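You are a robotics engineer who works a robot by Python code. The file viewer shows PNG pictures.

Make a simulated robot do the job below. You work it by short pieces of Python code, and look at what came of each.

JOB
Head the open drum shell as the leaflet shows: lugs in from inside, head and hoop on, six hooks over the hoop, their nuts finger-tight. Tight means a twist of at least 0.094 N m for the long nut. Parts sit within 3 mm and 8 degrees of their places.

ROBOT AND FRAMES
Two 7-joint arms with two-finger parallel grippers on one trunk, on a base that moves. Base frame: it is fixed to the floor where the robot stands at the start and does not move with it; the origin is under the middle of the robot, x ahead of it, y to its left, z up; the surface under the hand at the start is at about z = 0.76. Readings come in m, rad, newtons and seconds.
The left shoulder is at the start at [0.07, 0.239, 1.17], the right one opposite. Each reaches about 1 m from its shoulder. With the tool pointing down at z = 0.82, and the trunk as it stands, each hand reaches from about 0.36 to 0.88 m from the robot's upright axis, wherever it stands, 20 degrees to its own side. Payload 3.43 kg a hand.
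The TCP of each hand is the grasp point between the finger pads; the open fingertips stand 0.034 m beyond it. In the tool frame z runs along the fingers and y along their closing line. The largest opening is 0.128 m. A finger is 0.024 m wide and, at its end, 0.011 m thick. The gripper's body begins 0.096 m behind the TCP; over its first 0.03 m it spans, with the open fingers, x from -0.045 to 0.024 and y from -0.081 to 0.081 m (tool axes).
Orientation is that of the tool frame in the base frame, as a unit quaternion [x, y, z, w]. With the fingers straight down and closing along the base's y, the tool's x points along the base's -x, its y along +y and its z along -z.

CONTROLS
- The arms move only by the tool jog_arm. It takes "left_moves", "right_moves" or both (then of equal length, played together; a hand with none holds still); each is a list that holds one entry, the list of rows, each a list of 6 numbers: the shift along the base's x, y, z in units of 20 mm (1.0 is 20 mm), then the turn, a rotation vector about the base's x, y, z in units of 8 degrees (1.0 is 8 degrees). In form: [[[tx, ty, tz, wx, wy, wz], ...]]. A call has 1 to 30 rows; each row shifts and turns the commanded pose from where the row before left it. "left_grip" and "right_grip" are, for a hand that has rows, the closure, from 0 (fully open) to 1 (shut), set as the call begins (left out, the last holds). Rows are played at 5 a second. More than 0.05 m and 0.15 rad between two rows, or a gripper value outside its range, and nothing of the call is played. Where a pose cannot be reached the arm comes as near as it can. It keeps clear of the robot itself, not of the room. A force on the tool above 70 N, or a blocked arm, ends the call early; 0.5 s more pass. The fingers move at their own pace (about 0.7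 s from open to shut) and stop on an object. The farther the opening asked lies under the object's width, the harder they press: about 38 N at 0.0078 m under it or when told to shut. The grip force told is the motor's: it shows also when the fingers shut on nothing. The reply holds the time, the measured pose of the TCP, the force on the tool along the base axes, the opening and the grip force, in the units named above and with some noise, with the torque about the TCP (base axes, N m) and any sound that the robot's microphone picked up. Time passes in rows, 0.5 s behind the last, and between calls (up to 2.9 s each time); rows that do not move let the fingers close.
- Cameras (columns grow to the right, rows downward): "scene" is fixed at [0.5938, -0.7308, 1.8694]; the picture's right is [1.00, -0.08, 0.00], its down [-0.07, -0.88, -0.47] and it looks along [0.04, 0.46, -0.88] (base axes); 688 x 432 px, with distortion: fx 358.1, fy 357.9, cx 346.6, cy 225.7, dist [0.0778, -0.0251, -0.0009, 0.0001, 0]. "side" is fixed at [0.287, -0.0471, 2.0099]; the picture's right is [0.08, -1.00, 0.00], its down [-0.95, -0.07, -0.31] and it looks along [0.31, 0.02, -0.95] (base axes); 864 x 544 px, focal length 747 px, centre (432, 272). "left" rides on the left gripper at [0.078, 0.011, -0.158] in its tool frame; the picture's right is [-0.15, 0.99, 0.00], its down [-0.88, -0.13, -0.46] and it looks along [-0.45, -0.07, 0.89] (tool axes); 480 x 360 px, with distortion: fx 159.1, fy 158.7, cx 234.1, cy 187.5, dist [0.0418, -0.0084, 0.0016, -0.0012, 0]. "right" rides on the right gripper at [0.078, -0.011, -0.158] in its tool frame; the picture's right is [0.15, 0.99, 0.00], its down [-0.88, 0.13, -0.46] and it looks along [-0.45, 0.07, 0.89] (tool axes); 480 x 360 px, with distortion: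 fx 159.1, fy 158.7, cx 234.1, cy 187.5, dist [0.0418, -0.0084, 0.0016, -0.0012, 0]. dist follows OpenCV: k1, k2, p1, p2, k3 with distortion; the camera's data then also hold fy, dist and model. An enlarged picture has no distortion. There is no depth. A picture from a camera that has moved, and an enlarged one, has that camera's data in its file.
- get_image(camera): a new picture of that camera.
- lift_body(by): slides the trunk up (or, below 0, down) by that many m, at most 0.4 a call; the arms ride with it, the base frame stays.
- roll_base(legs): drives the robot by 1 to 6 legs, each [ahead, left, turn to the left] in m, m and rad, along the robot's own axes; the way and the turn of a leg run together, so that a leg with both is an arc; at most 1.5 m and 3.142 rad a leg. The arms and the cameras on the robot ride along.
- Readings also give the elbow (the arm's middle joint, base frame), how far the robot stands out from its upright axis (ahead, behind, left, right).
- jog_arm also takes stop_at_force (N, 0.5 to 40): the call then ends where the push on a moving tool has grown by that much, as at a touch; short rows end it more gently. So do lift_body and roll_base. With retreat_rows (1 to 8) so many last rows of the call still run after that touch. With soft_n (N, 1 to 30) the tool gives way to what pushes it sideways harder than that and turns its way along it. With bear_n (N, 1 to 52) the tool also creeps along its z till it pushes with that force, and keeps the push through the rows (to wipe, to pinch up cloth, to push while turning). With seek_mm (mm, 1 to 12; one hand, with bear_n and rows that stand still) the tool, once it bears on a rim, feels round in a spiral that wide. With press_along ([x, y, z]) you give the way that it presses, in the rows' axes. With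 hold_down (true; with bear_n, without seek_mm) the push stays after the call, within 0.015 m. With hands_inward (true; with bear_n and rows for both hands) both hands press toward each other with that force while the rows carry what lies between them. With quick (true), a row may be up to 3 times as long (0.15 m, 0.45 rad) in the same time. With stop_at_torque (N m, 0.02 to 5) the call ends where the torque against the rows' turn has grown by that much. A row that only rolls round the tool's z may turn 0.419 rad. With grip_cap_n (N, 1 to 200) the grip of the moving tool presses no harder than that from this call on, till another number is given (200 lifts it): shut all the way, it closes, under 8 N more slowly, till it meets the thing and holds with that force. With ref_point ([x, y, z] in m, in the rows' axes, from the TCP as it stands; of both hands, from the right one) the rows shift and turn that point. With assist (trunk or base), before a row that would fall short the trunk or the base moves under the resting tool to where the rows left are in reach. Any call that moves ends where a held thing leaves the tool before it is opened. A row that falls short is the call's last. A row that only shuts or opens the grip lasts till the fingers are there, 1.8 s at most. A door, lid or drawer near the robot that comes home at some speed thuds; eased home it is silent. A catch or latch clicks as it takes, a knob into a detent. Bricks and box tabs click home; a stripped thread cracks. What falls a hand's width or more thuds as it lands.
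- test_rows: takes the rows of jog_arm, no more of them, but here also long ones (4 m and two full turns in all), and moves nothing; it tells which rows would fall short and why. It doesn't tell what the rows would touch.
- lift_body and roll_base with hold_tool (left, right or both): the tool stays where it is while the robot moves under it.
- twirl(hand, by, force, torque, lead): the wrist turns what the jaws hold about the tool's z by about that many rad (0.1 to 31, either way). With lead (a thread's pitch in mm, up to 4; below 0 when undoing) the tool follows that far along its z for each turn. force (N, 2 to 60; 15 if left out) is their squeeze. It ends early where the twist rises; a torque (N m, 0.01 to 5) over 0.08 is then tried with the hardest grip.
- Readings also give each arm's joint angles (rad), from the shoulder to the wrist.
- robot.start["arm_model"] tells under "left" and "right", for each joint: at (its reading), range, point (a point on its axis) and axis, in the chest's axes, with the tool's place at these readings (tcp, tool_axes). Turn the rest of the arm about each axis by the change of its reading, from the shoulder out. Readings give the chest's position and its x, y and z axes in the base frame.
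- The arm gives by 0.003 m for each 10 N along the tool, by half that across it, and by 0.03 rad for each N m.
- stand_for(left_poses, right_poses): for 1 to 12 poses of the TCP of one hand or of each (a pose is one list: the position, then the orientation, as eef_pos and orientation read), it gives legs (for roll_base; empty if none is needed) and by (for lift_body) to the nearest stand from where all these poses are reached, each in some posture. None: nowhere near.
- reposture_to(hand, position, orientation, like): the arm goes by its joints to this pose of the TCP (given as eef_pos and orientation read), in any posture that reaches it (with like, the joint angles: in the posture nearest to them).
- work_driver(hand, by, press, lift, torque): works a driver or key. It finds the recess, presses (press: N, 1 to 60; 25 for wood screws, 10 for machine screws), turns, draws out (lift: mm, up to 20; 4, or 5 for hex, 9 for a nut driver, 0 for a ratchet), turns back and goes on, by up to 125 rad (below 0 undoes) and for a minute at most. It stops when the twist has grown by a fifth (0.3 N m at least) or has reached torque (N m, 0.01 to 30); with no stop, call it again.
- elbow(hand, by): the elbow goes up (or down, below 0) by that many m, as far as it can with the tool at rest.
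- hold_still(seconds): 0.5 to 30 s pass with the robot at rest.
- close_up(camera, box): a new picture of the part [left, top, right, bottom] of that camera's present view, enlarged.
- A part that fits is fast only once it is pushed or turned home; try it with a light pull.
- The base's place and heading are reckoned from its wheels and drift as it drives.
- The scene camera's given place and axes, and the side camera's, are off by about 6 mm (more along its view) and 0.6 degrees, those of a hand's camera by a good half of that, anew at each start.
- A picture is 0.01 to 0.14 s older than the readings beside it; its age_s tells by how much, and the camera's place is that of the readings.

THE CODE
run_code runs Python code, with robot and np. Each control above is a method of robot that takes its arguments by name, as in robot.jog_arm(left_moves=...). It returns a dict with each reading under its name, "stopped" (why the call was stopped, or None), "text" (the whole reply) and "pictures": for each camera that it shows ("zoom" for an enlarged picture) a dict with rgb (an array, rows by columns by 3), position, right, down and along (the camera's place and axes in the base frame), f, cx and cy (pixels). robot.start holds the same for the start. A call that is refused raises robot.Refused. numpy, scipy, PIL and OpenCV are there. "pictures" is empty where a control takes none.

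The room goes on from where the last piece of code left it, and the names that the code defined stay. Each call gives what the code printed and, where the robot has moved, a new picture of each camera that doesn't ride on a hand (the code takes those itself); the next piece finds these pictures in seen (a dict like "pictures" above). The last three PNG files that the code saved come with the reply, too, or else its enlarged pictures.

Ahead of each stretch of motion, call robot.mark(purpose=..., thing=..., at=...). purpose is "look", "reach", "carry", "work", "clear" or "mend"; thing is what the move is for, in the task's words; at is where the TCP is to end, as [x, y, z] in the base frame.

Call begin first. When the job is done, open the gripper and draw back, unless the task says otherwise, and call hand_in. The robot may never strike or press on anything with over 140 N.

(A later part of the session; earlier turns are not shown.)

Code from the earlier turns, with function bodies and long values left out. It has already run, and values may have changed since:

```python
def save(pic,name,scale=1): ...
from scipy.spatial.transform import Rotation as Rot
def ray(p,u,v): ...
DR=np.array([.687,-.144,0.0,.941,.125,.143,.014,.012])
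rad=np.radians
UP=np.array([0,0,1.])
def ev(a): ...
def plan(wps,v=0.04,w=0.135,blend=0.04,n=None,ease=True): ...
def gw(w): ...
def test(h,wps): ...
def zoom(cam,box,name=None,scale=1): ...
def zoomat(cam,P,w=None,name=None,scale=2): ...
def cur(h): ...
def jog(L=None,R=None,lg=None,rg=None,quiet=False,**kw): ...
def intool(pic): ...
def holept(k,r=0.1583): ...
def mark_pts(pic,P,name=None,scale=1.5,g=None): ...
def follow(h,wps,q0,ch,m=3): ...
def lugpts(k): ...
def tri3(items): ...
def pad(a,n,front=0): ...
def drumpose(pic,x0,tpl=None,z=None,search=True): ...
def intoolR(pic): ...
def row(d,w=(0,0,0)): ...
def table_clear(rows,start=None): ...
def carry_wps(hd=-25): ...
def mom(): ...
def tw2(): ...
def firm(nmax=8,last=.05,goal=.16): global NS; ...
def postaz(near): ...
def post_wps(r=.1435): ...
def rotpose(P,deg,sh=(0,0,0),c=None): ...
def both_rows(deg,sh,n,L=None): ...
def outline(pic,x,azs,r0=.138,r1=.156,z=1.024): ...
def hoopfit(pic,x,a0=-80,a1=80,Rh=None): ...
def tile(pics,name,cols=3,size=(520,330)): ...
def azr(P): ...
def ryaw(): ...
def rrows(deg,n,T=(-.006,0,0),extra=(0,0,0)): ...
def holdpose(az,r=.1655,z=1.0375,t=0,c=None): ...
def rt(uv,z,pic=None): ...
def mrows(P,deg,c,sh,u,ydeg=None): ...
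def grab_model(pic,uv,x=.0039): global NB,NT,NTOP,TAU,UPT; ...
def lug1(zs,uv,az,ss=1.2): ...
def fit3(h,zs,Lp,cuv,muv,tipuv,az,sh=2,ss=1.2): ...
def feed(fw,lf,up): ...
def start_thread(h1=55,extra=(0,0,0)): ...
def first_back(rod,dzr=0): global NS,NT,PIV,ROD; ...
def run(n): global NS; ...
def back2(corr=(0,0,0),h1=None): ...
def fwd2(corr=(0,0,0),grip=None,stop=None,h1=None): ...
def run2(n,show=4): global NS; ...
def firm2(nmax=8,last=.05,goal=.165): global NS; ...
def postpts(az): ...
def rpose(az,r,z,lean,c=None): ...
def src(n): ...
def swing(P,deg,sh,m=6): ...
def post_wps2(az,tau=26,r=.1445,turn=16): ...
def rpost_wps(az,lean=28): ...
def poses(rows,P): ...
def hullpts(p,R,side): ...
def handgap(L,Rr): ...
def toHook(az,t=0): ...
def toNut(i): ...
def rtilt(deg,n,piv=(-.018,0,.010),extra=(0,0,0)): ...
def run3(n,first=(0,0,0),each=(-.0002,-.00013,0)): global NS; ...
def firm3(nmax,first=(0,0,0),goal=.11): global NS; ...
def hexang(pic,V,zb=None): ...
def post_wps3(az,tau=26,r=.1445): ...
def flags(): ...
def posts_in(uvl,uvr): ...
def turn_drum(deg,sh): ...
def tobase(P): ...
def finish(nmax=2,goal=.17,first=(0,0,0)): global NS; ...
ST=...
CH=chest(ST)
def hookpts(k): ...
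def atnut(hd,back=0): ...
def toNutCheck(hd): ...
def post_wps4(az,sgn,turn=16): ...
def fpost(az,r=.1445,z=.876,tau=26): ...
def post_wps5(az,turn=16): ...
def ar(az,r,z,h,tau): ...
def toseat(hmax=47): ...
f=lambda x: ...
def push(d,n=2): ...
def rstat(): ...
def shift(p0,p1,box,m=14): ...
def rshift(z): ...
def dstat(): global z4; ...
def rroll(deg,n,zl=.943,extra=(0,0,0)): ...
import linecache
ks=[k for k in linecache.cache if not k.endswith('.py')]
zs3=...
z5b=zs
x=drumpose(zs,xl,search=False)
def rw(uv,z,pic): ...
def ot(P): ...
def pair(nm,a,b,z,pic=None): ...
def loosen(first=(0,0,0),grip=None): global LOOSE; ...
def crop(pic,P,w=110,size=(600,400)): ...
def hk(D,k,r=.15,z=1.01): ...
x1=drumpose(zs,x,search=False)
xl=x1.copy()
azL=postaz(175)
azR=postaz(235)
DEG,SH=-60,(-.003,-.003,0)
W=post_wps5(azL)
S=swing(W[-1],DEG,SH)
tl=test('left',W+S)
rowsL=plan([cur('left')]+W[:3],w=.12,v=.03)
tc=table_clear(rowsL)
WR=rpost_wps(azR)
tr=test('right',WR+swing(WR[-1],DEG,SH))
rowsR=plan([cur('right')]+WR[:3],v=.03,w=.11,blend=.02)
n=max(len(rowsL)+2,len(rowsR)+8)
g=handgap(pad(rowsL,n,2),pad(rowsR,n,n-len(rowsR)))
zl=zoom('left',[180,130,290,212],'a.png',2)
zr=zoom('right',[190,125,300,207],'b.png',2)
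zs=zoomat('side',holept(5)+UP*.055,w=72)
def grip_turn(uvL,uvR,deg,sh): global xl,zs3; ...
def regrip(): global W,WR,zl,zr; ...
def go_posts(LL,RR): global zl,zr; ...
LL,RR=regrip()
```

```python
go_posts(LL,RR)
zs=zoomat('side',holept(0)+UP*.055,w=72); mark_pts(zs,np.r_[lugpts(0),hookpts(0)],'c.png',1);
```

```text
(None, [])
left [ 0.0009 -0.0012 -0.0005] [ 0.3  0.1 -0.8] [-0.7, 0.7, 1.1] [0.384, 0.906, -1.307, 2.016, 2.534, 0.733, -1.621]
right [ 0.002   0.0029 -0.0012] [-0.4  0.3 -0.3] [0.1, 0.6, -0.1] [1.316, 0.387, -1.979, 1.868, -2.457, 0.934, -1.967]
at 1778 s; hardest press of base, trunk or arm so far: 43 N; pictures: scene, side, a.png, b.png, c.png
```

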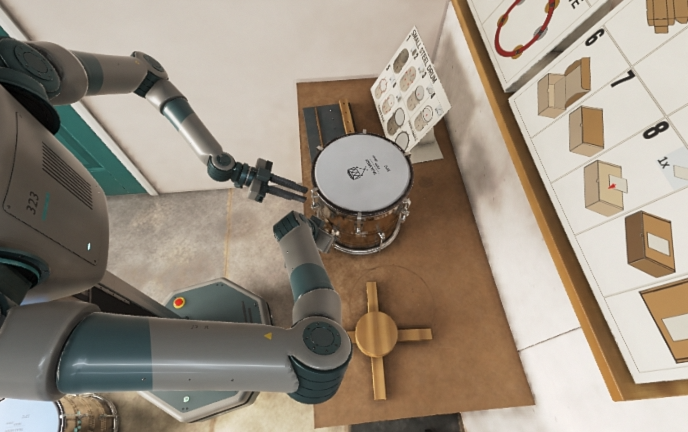

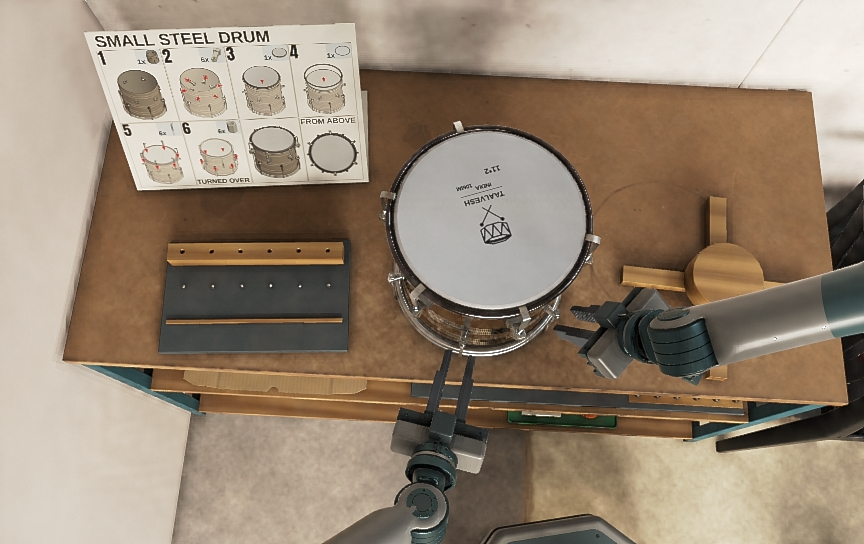

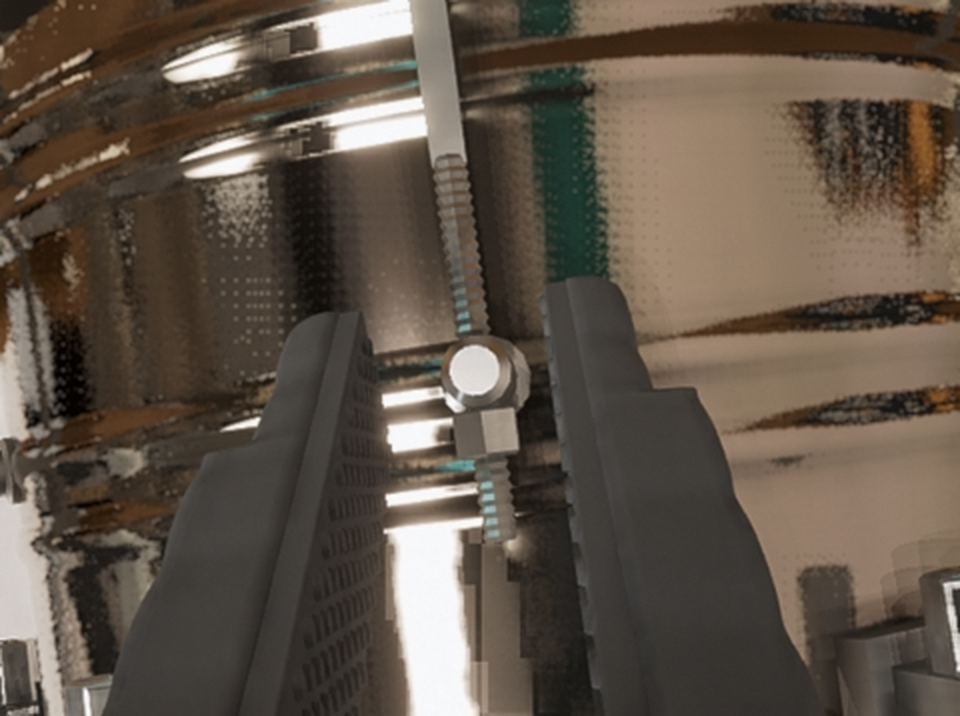

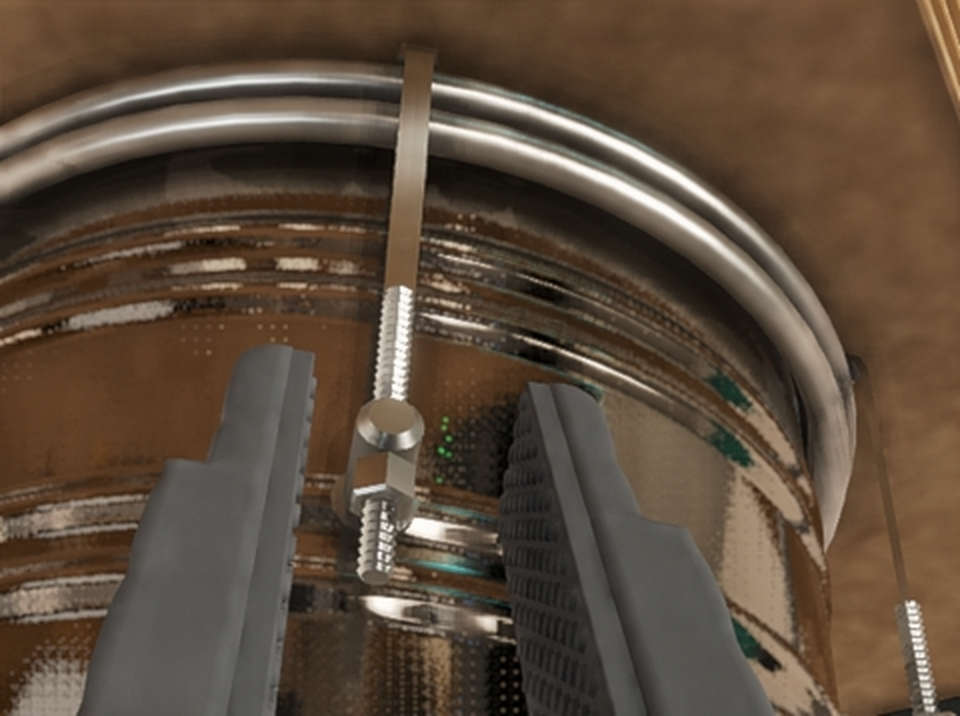

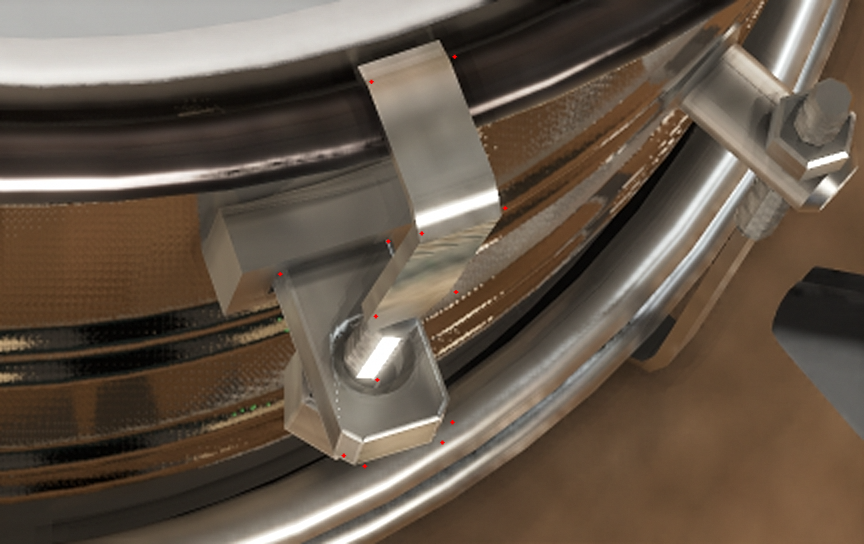

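```python
print(ST['right_elbow'])
if grip_turn((475,371),(388,432),-61,(0,-.002,0)):
    zc=zoomat('scene',holept(2)+UP*.02,w=70); zs=zoomat('side',holept(2)+UP*.02,w=90)
    LL,RR=regrip(); go_posts(LL,RR); print(ST['right_elbow'])
    z1_=zoomat('side',holept(1)+UP*.055,w=72); zs=zoomat('side',holept(2)+UP*.02,w=90)
    tile([mark_pts(z1_,np.r_[lugpts(1),hookpts(1)],None,1),mark_pts(zs,np.r_[lugpts(2),hookpts(2)],None,1),mark_pts(zc,np.r_[lugpts(2),hookpts(2)],None,1)],'c.png',2,(864,544))
```

```text
[0.5519, -0.6449, 1.2771]
[-4.6  1.5 46. ] [ 0.5307 -0.0772  0.8762] 0.1641
[-9.2 -0.3 58.7]
[ 0.0322 -0.004  -0.0015] [ 0.0139  0.0171 -0.0288]
[0.4, 0.5, -0.7] [0.3, -0.2, 1.0] (None, [])
left [ 0.5213 -0.0765  0.8912] [-0.13, -0.44, 0.12] [-0.1, -0.07, 0.4] 0.0111 38.2
right [ 0.5862 -0.235   0.8959] [0.91, -0.69, -0.11] [-0.17, 0.09, -0.01] 0.0107 37.9
every row is in reach
(None, [])
left [0.6307 0.0617 0.8906] [-7.3, -3.6, 3.3] [-0.08, 0.21, 0.56] 0.0113 [0.876, 0.555, -1.073, 0.513, 2.361, -1.353, -1.979]
right [ 0.5259 -0.0763  0.8946] [5.3, 1.4, 1.8] [-0.01, 0.07, 0.28] 0.0107 [1.042, -0.241, -1.717, 1.232, -2.51, 1.581, -1.173]
drum [ 0.7053 -0.1051] deg -579.53 corr 0.97
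hoop [ 0.6957 -0.1006  0.1478] 97 rms 0.00039
[ 0.6962 -0.1016] [np.float64(141.7), np.float64(201.7), np.float64(261.7), np.float64(321.7), np.float64(21.7), np.float64(81.7)]
171.17232491555876 231.17232491555876
every row is in reach 15 0.101 0.092 1.3268849579096853 0.9146341479791068
[0.154, 0.165, 0.176, 0.176, 0.177, 0.182, 0.184, 0.183, 0.183, 0.181, 0.177, 0.175, 0.175]
[0.159, 0.17, 0.181, 0.181, 0.184, 0.186, 0.187, 0.186, 0.185, 0.181, 0.175, 0.17, 0.169]
(None, [])
left [ 0.0006 -0.0015  0.0005] [ 0.4  0.1 -0.8] [-0.1, 0.4, 0.0] [0.422, 0.909, -1.351, 2.021, 2.536, 0.75, -1.604]
right [-0.0015 -0.0014 -0.002 ] [-0.2  0.4 -0.3] [-0.1, -0.5, 1.0] [1.323, 0.391, -1.984, 1.871, -2.452, 0.927, -1.965]
[0.5541, -0.648, 1.2764]
at 1793 s; hardest press of base, trunk or arm so far: 43 N; pictures: scene, side, a.png, b.png, c.png
```

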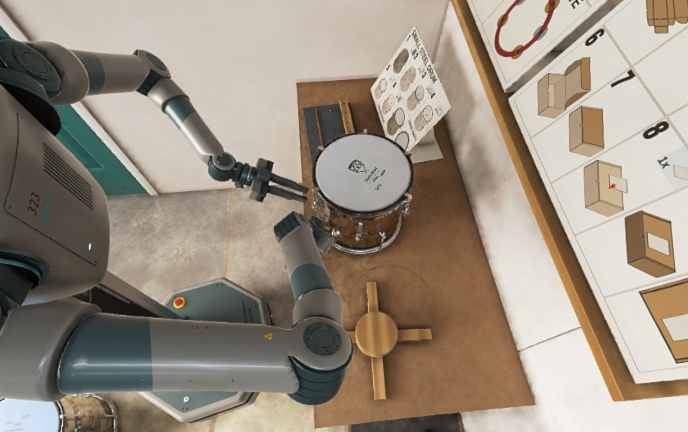

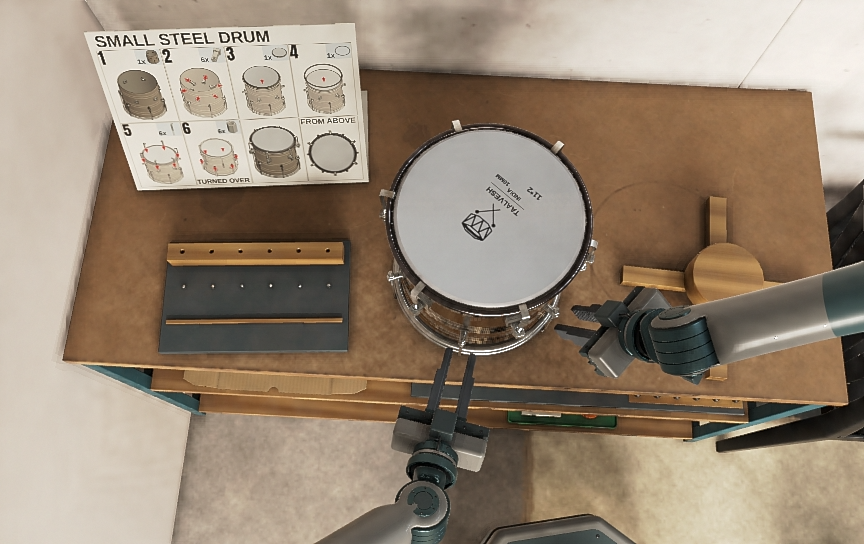

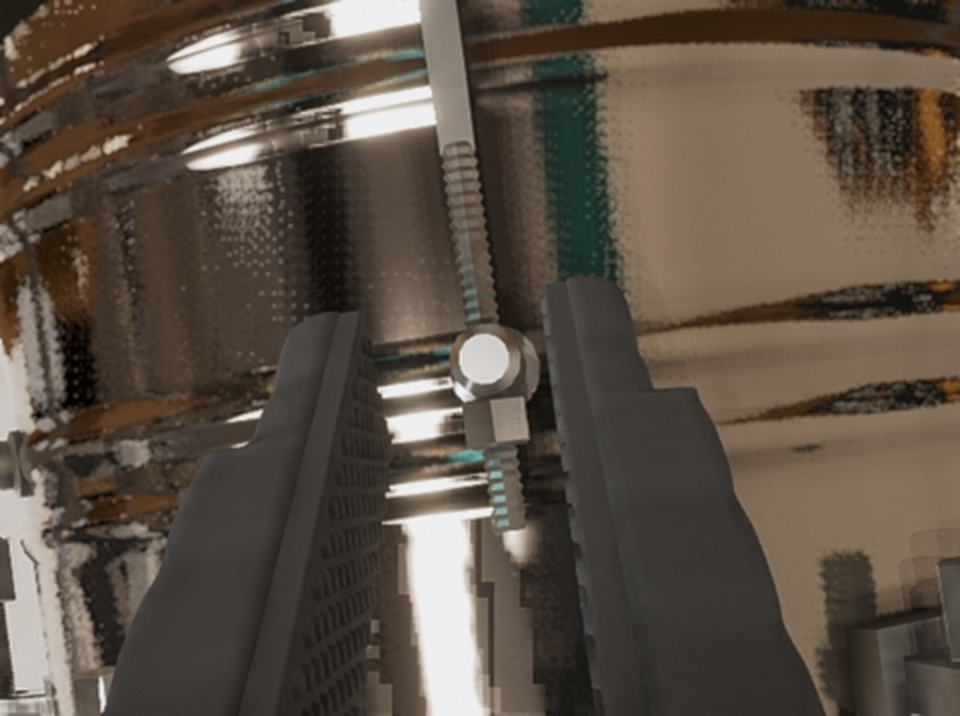

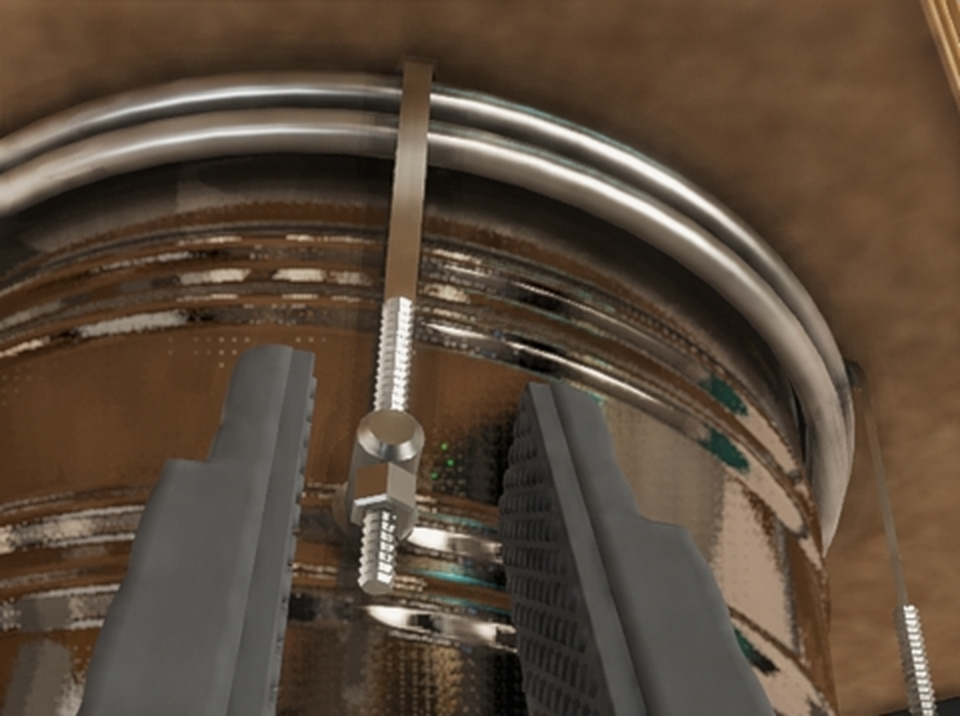

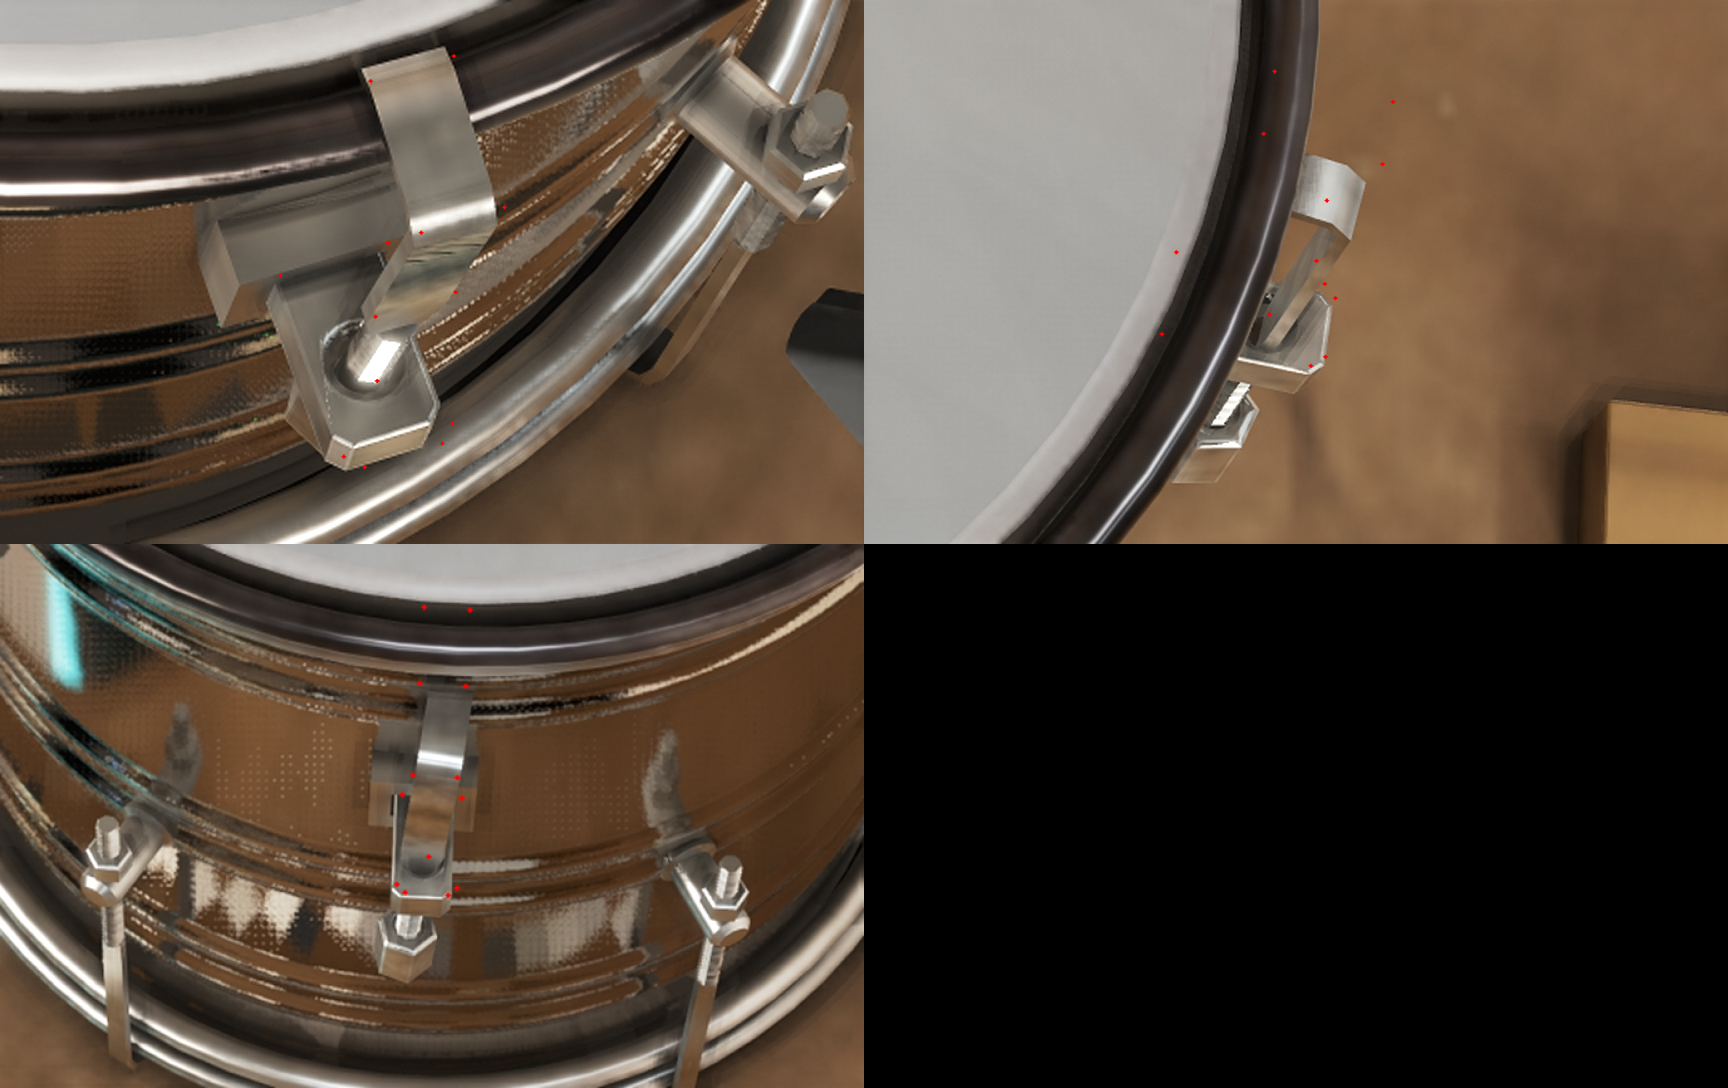

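```python
if grip_turn((485,359),(389,444),-61.5,(-.003,-.003,0)):
    AZ=(np.degrees(DR[2])+120)%360; print(AZ)
    zs=zoomat('side',holept(2)+UP*.02,w=72); zc=zoomat('scene',holept(2)+UP*.02,w=50)
    mark_pts(zs,np.r_[lugpts(2),hookpts(2)],'a.png',1.2); mark_pts(zc,np.r_[lugpts(2),hookpts(2)],'b.png',1.5)
    zr=zoomat('right',holept(2)+UP*.005,w=130,name='c.png')
```

```text
[-2.8  3.3 46. ] [ 0.5332 -0.0749  0.8757] 0.1652
[-11.5   0.2  59. ]
[ 0.0328 -0.0022 -0.0025] [ 0.0168  0.0218 -0.028 ]
[1.0, 0.1, -0.9] [-0.4, -0.4, -0.1] (None, [])
left [ 0.523  -0.0752  0.8911] [-0.17, -1.22, 0.32] [-0.11, 0.07, 0.39] 0.0111 37.7
right [ 0.5911 -0.2298  0.896 ] [0.85, 0.01, 0.16] [-0.04, -0.03, -0.03] 0.0107 38.1
every row is in reach
("stopped in row 13 (left hand): the force on the tool changed by as much as was asked; the commanded pose now lies on the row's line, as far along as the tool got", [])
left [0.634  0.062  0.8925] [-1.4, -0.1, 3.9] [-0.05, -0.1, 0.14] 0.011 [0.881, 0.546, -1.075, 0.492, 2.368, -1.365, -1.986]
right [ 0.5298 -0.0741  0.8961] [2.7, 6.6, 0.7] [-0.01, -0.15, -0.41] 0.0107 [1.051, -0.243, -1.721, 1.225, -2.506, 1.574, -1.166]
drum [ 0.7005 -0.1076] deg -640.69 corr 0.97
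hoop [ 0.6948 -0.1017  0.1478] 97 rms 0.00033
[ 0.6953 -0.1027] [np.float64(80.5), np.float64(140.5), np.float64(200.5), np.float64(260.5), np.float64(320.5), np.float64(20.5)]
200.51182499777076
at 1804 s; hardest press of base, trunk or arm so far: 43 N; pictures: scene, side, a.png, b.png, c.png
```

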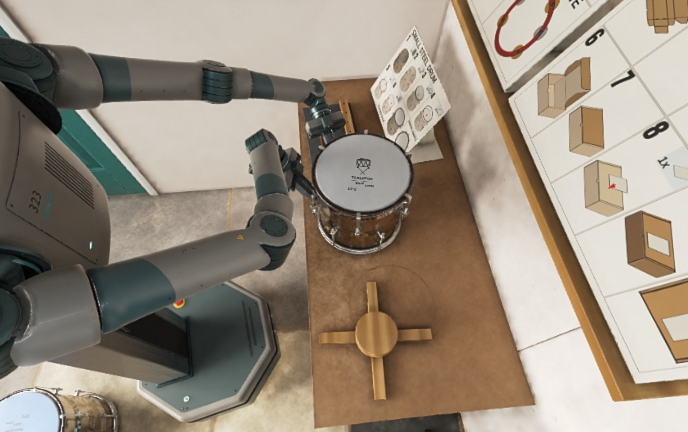

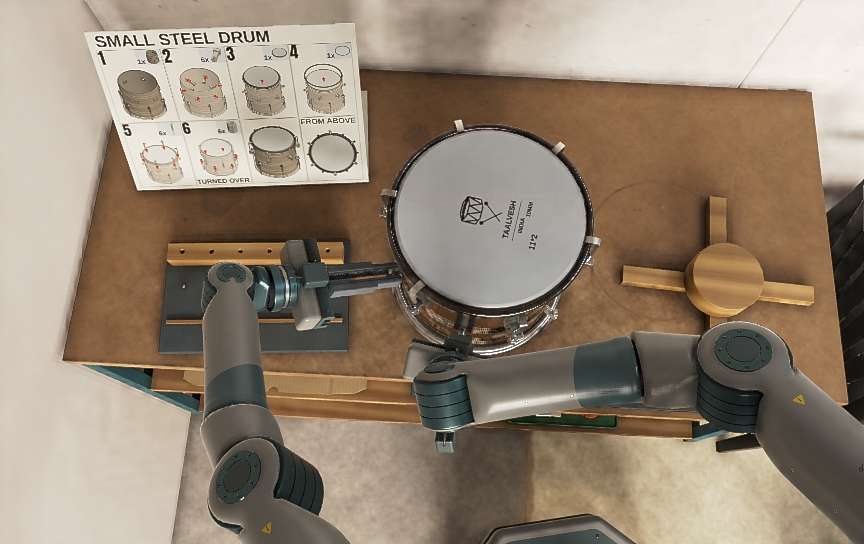

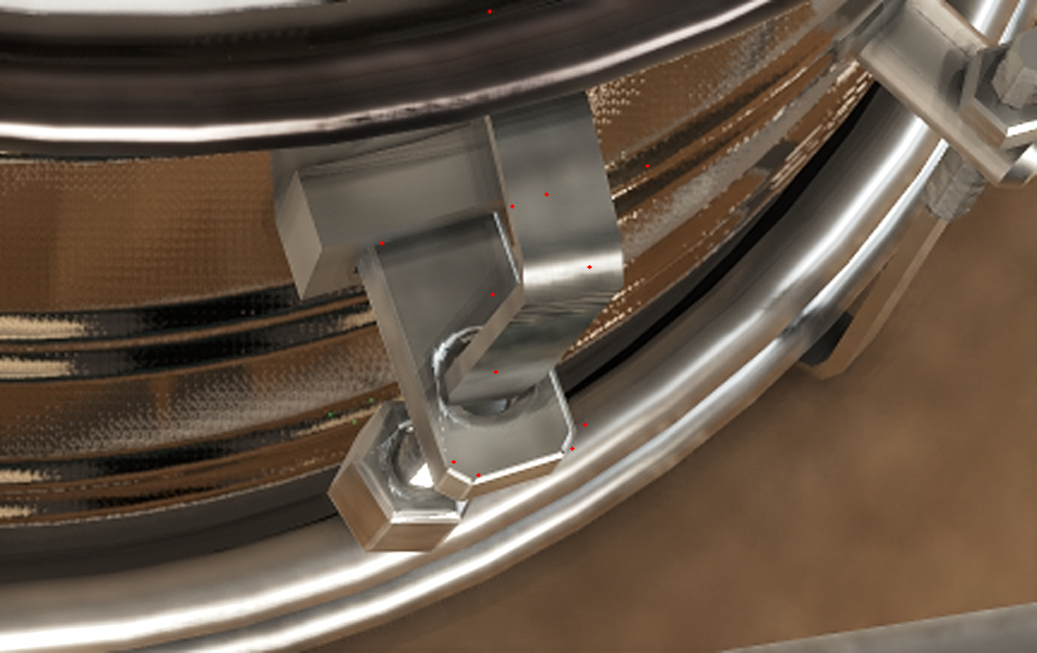

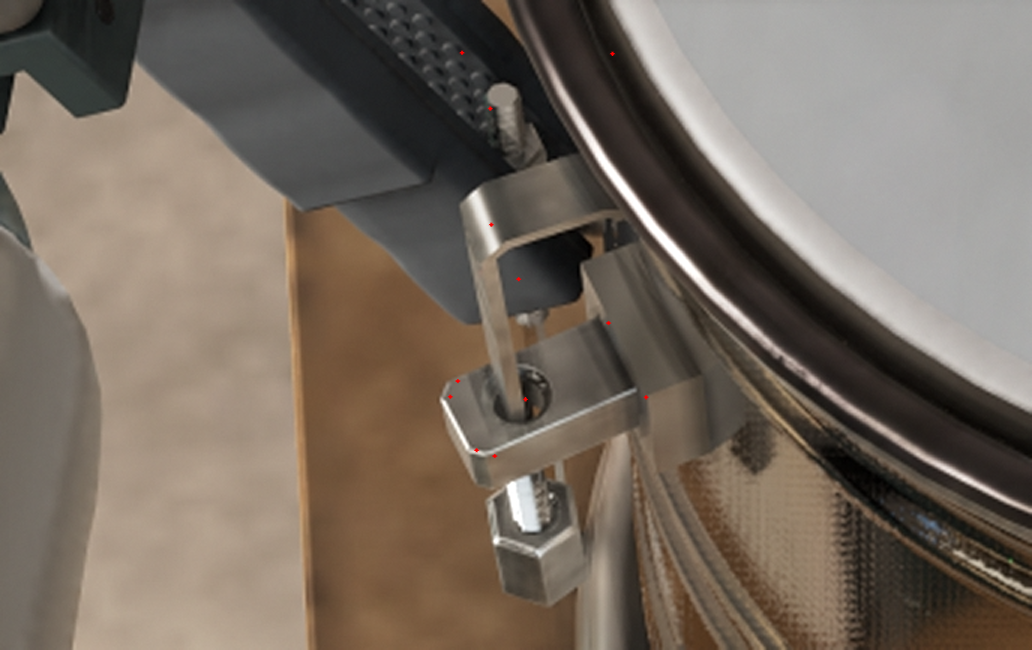

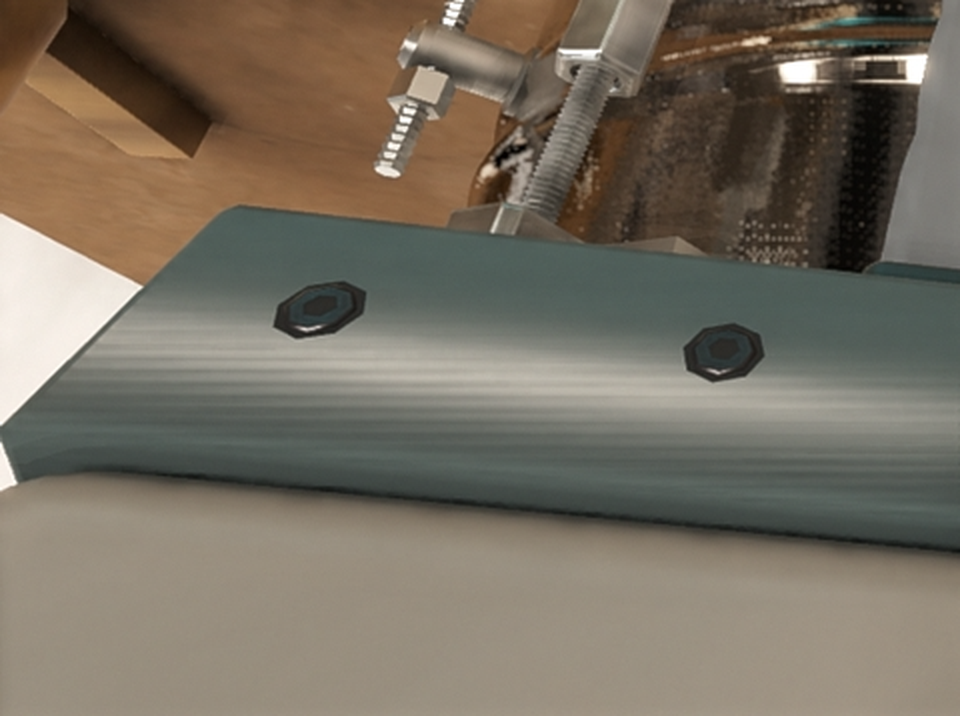

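```python
o5=ev(rad(AZ)); t5=np.cross(UP,o5)
def otz(P): v=P-np.r_[DR[:2],0]; return (np.array([v@o5,v@t5,P[2]])*1000).round(1)
def T2(nm,s,c_): P,res=tri3([(zs,s[0]/1.2,s[1]/1.2),(zc,c_[0]/1.5,c_[1]/1.5)]); print(nm,otz(P),res); return P
Bm=T2('bend -t',(524,275),(466,203)); Bp=T2('bend +t',(620,263),(492,252))
Lm=T2('lug tip -t',(473,482),(441,400)); Lp=T2('lug tip +t',(563,455),(471,455))
Hh=T2('hole',(489,375),(521,393))
Nn=T2('nut top',(414,459),(532,511))
d=Bp-Bm; print('twist',np.degrees(np.arctan2(-d@o5,d@t5)))
v=(Bm+Bp)/2-Nn; print('nut->bend',v@o5,v@t5,v[2])
zq=zoom('right',[140,150,215,206],'a.png',2)
zq2=zoomat('scene',np.r_[DR[:2],.99]+o5*.148,w=24,name='b.png',scale=1.5)
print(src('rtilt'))
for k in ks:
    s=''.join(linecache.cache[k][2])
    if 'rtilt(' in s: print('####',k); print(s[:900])
```

```text
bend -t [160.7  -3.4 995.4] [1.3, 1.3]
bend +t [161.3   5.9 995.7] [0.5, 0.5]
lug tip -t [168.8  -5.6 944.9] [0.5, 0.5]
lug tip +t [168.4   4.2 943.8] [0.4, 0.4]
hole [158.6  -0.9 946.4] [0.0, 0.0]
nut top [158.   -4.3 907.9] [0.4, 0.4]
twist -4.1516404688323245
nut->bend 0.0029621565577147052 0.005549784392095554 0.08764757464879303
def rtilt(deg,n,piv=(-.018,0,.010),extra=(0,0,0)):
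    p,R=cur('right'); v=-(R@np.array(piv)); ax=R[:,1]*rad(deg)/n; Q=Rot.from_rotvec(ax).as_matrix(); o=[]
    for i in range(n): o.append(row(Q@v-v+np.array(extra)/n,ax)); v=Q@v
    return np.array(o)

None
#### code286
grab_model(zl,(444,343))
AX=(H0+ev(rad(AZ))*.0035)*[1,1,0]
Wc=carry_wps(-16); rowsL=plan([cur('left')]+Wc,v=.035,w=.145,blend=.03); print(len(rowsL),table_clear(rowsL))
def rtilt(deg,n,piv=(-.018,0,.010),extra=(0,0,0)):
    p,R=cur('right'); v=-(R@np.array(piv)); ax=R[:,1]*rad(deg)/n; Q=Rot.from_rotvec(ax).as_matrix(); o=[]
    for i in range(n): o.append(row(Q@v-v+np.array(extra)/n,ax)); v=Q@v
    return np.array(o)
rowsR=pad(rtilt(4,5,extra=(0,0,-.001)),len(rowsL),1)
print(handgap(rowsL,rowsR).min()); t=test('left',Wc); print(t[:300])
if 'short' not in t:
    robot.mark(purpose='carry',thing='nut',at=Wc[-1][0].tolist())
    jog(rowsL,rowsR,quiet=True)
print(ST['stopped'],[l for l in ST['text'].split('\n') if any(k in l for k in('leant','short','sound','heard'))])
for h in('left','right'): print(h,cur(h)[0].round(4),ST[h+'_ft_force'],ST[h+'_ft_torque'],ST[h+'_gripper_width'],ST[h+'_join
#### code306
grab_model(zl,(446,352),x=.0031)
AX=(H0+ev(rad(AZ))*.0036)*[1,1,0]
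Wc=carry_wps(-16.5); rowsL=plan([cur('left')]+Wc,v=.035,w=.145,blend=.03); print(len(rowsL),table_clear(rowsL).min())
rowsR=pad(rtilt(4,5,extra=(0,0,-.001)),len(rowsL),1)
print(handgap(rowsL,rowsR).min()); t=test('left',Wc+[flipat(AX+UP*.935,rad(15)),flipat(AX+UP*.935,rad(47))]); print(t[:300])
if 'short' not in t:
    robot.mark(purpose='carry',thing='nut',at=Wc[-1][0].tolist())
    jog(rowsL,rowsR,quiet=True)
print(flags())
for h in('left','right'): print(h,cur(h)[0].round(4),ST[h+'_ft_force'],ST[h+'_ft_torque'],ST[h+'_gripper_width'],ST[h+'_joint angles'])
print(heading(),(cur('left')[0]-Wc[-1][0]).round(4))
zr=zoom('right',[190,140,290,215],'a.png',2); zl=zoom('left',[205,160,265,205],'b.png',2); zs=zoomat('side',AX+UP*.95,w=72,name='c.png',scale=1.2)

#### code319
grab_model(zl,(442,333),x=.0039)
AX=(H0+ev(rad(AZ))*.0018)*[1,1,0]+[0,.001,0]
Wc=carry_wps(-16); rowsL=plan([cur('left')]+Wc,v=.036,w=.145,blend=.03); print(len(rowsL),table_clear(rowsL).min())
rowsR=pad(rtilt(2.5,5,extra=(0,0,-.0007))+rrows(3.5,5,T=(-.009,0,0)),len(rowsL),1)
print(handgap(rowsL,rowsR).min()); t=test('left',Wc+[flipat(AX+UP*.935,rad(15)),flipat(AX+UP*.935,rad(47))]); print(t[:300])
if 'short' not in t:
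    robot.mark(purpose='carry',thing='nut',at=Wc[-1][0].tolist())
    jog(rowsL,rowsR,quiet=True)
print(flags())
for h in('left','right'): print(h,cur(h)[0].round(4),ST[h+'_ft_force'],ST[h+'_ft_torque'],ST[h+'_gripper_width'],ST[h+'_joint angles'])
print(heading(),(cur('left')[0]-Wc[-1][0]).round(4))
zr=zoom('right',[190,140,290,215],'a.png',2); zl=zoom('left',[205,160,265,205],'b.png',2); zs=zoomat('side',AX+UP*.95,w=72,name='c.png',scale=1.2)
at 1804 s; hardest press of base, trunk or arm so far: 43 N; pictures: a.png, b.png
```

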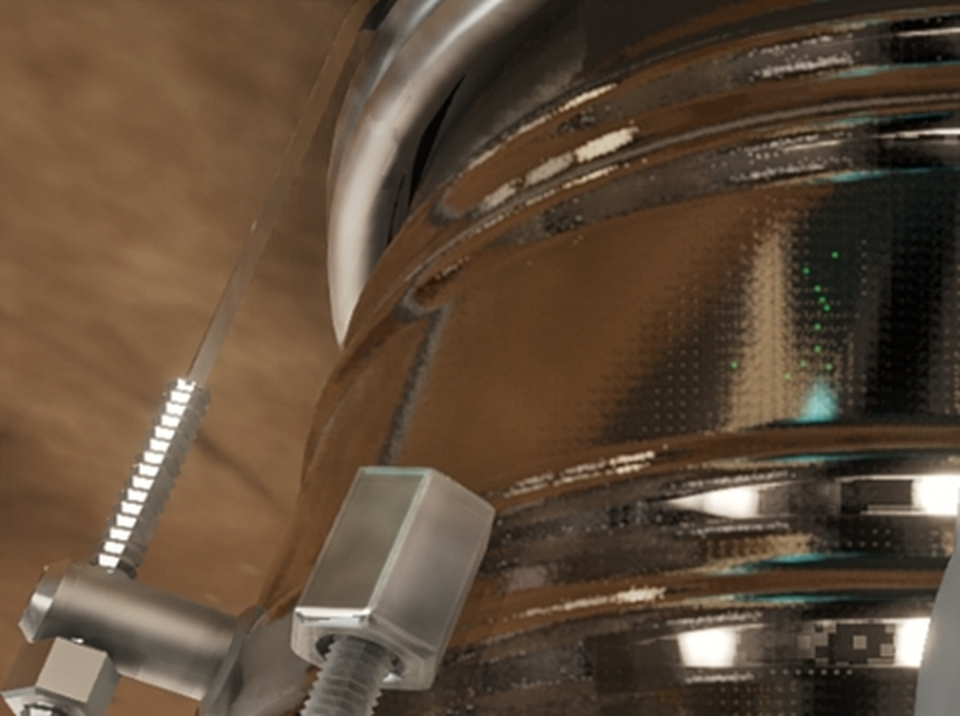

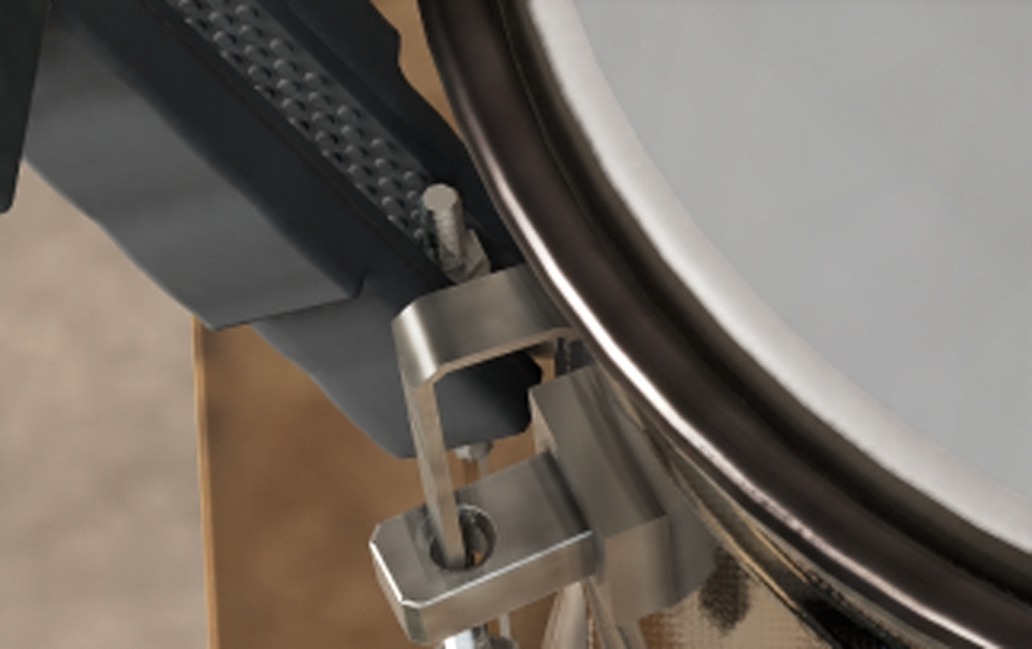

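```python
NT=np.array([0,0,.026]); ROD=np.r_[Hh[:2]+[-.0035,.0005],.9205]; print(ROD)
p,R=cur('left'); tip=p+R[:,2]*.034; Q=Rot.from_rotvec(UP*rad(5)).as_matrix(); Rb=Q@R; b=tip-R[:,2]*.039+UP*.002-Rb[:,2]*.034
WL=[(b,Rb,.012),ar(132,.192,.889,-48,-27),ar(153,.192,.889,-27,-27),ar(176,.198,.895,-6,-22),atnut(-4,.05)]
rowsL=np.r_[plan([cur('left'),(b,Rb)],n=3,ease=False),plan([(b,Rb)]+WL[1:],v=.028,w=.12,blend=.03)]
a0=AZ-30
WR=[rpose(a0,.185,.897,28),rpose(a0+15,.21,.955,14),holdpose(AZ,r=.2,z=1.0085,t=.005),holdpose(AZ,r=.1635,z=1.0085,t=.005)]
rowsR=plan([cur('right')]+WR,v=.025,w=.10,blend=.02); n=max(len(rowsL),len(rowsR))+2
print(robot.test_rows(left_moves=[pad(rowsL,n,2).tolist()],right_moves=[pad(rowsR,n,2).tolist()])['text'][:300],n,len(rowsR))
w,o_=follow('left',WL+[atnut(-8),atnut(20),atnut(47)],ST['left_joint angles'],CH)
for q,e,el in o_: print('  ',q.round(2),round(e,4),el.round(3))
g=handgap(pad(rowsL,n,2),pad(rowsR,n,2)); tc=table_clear(rowsL); print(tc.min(),g)
print([float(np.hypot(*(hullpts(*P_,'left')[:,:2]-DR[:2]).T).min().round(3)) for P_ in poses(rowsL,cur('left'))])
print([otz(P_[0]+P_[1][:,2]*.034).tolist() for P_ in poses(rowsR,cur('right'))])
```

```text
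[ 0.543  -0.1569  0.9205]
every row is in reach 22 13
   [ 0.84  0.66 -1.05  0.65  2.4  -1.28 -1.9 ] 0.0 [0.249 0.166 1.162]
   [ 0.52  0.97 -1.    1.39  2.43 -0.63 -1.66] 0.0 [0.105 0.231 1.165]
   [ 0.48  1.08 -1.27  1.85  2.4   0.16 -1.45] 0.0 [0.066 0.249 1.187]
   [ 0.33  0.89 -1.32  2.08  2.39  0.86 -1.55] 0.0001 [0.066 0.198 1.111]
   [ 0.17  0.59 -1.28  1.63  1.32  1.11 -0.88] 0.0 [0.059 0.091 1.02 ]
   [ 0.27  0.56 -1.3   1.54  1.31  1.03 -0.78] 0.0 [0.098 0.091 1.024]
   [ 0.14  0.29 -1.11  1.47  1.44  1.28 -1.16] 0.0001 [ 0.085 -0.021  0.975]
   [ 0.16 -0.01 -0.96  1.2   1.41  1.59 -1.3 ] 0.0 [ 0.126 -0.141  0.968]
0.092 [0.091 0.091 0.097 0.104 0.117 0.126 0.129 0.132 0.132 0.127 0.121 0.116 0.104 0.089 0.077 0.069 0.063 0.059 0.057 0.055 0.049 0.047]
[0.153, 0.164, 0.175, 0.175, 0.177, 0.182, 0.185, 0.185, 0.185, 0.186, 0.187, 0.188, 0.191, 0.191, 0.191, 0.191, 0.191, 0.19, 0.19, 0.191]
[[136.3, -80.2, 871.3], [147.5, -87.3, 882.5], [162.2, -91.7, 898.8], [173.9, -85.6, 913.3], [184.9, -75.8, 928.3], [195.9, -65.8, 943.3], [202.5, -53.4, 954.8], [203.6, -39.5, 961.0], [202.9, -24.2, 966.0], [201.4, -9.7, 970.8], [190.6, 0.3, 974.2], [173.4, 1.1, 974.5], [165.3, 1.1, 974.5]]
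at 1804 s; hardest press of base, trunk or arm so far: 43 N; pictures: scene, side
```

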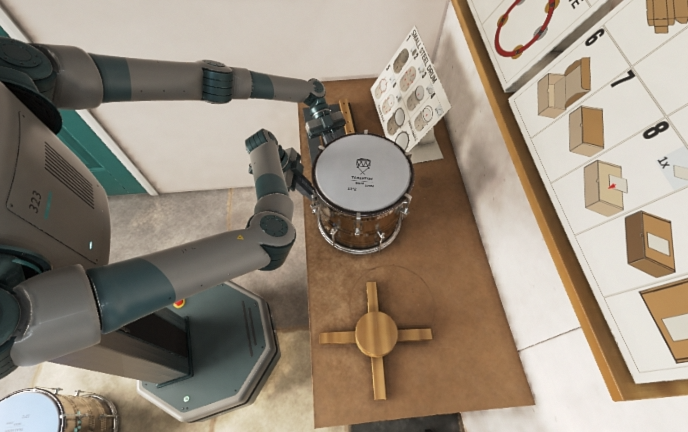

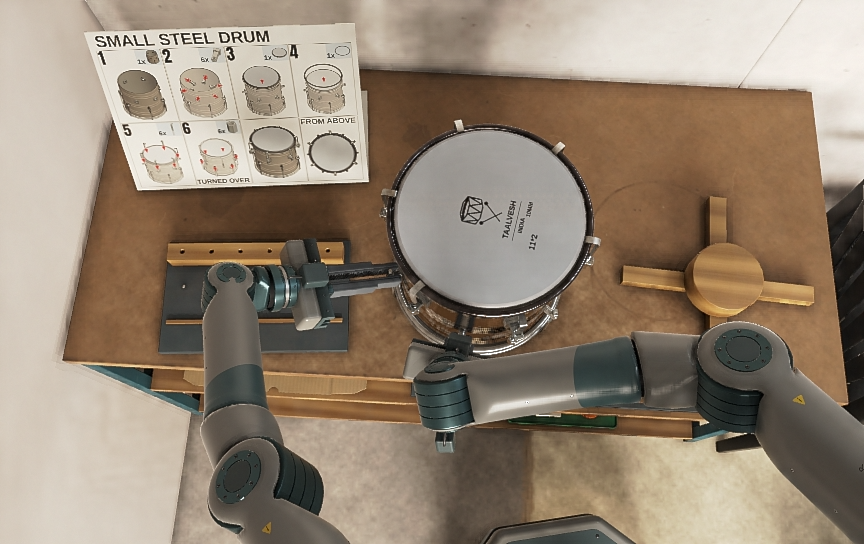

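```python
Pw,Rw=atnut(-4,.062); WL[-1]=(Pw-UP*.003,Rw); WL[-2]=ar(174,.203,.895,-8,-22)
rowsL=np.r_[plan([cur('left'),(b,Rb)],n=3,ease=False),plan([(b,Rb)]+WL[1:],v=.028,w=.12,blend=.03)]
rowsR=plan([cur('right')]+WR,v=.02,w=.08,blend=.02); n=max(len(rowsL),len(rowsR))+2
tl=robot.test_rows(left_moves=[pad(rowsL,n,2).tolist()],right_moves=[pad(rowsR,n,2).tolist()])['text'][:300]
g=handgap(pad(rowsL,n,2),pad(rowsR,n,2)); tc=table_clear(rowsL); print(tl,n,tc.min(),g.min())
assert 'short' not in tl and g.min()>.053 and tc.min()>.03
robot.mark(purpose='mend',thing='hook 2',at=WR[-1][0].tolist())
jog(pad(rowsL,n,2),pad(rowsR,n,2),lg=gw(.0195),rg=gw(.028),quiet=True); print(flags())
for h,T in(('left',WL[-1]),('right',WR[-1])): p,R=cur(h); print(h,(p-T[0]).round(4),np.degrees(Rot.from_matrix(R@T[1].T).as_rotvec()).round(1),ST[h+'_ft_force'],ST[h+'_joint angles'])
zr=zoom('right',[190,140,290,215],'a.png',2); zl=zoom('left',[195,130,295,205],'b.png',2); zl2=zoom('left',[220,165,270,202],'c.png',2)
zs=zoomat('side',np.r_[DR[:2],1.02],w=250); x=drumpose(zs,xl,search=False)
```

```text
every row is in reach 22 0.092 0.056
(None, [])
left [-0.0052 -0.0011 -0.0007] [0.5 0.8 0.3] [0.6, 0.5, -0.5] [0.171, 0.606, -1.333, 1.651, 1.339, 1.152, -0.913]
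right [-0.0009 -0.0025 -0.0007] [-0.   0.7  0.5] [-0.2, -0.9, -0.2] [1.216, 0.068, -1.478, 1.517, -1.92, 1.614, -1.857]
drum [ 0.7004 -0.1078] deg -640.59 corr 0.99
at 1810 s; hardest press of base, trunk or arm so far: 43 N; pictures: scene, side, a.png, b.png, c.png
```

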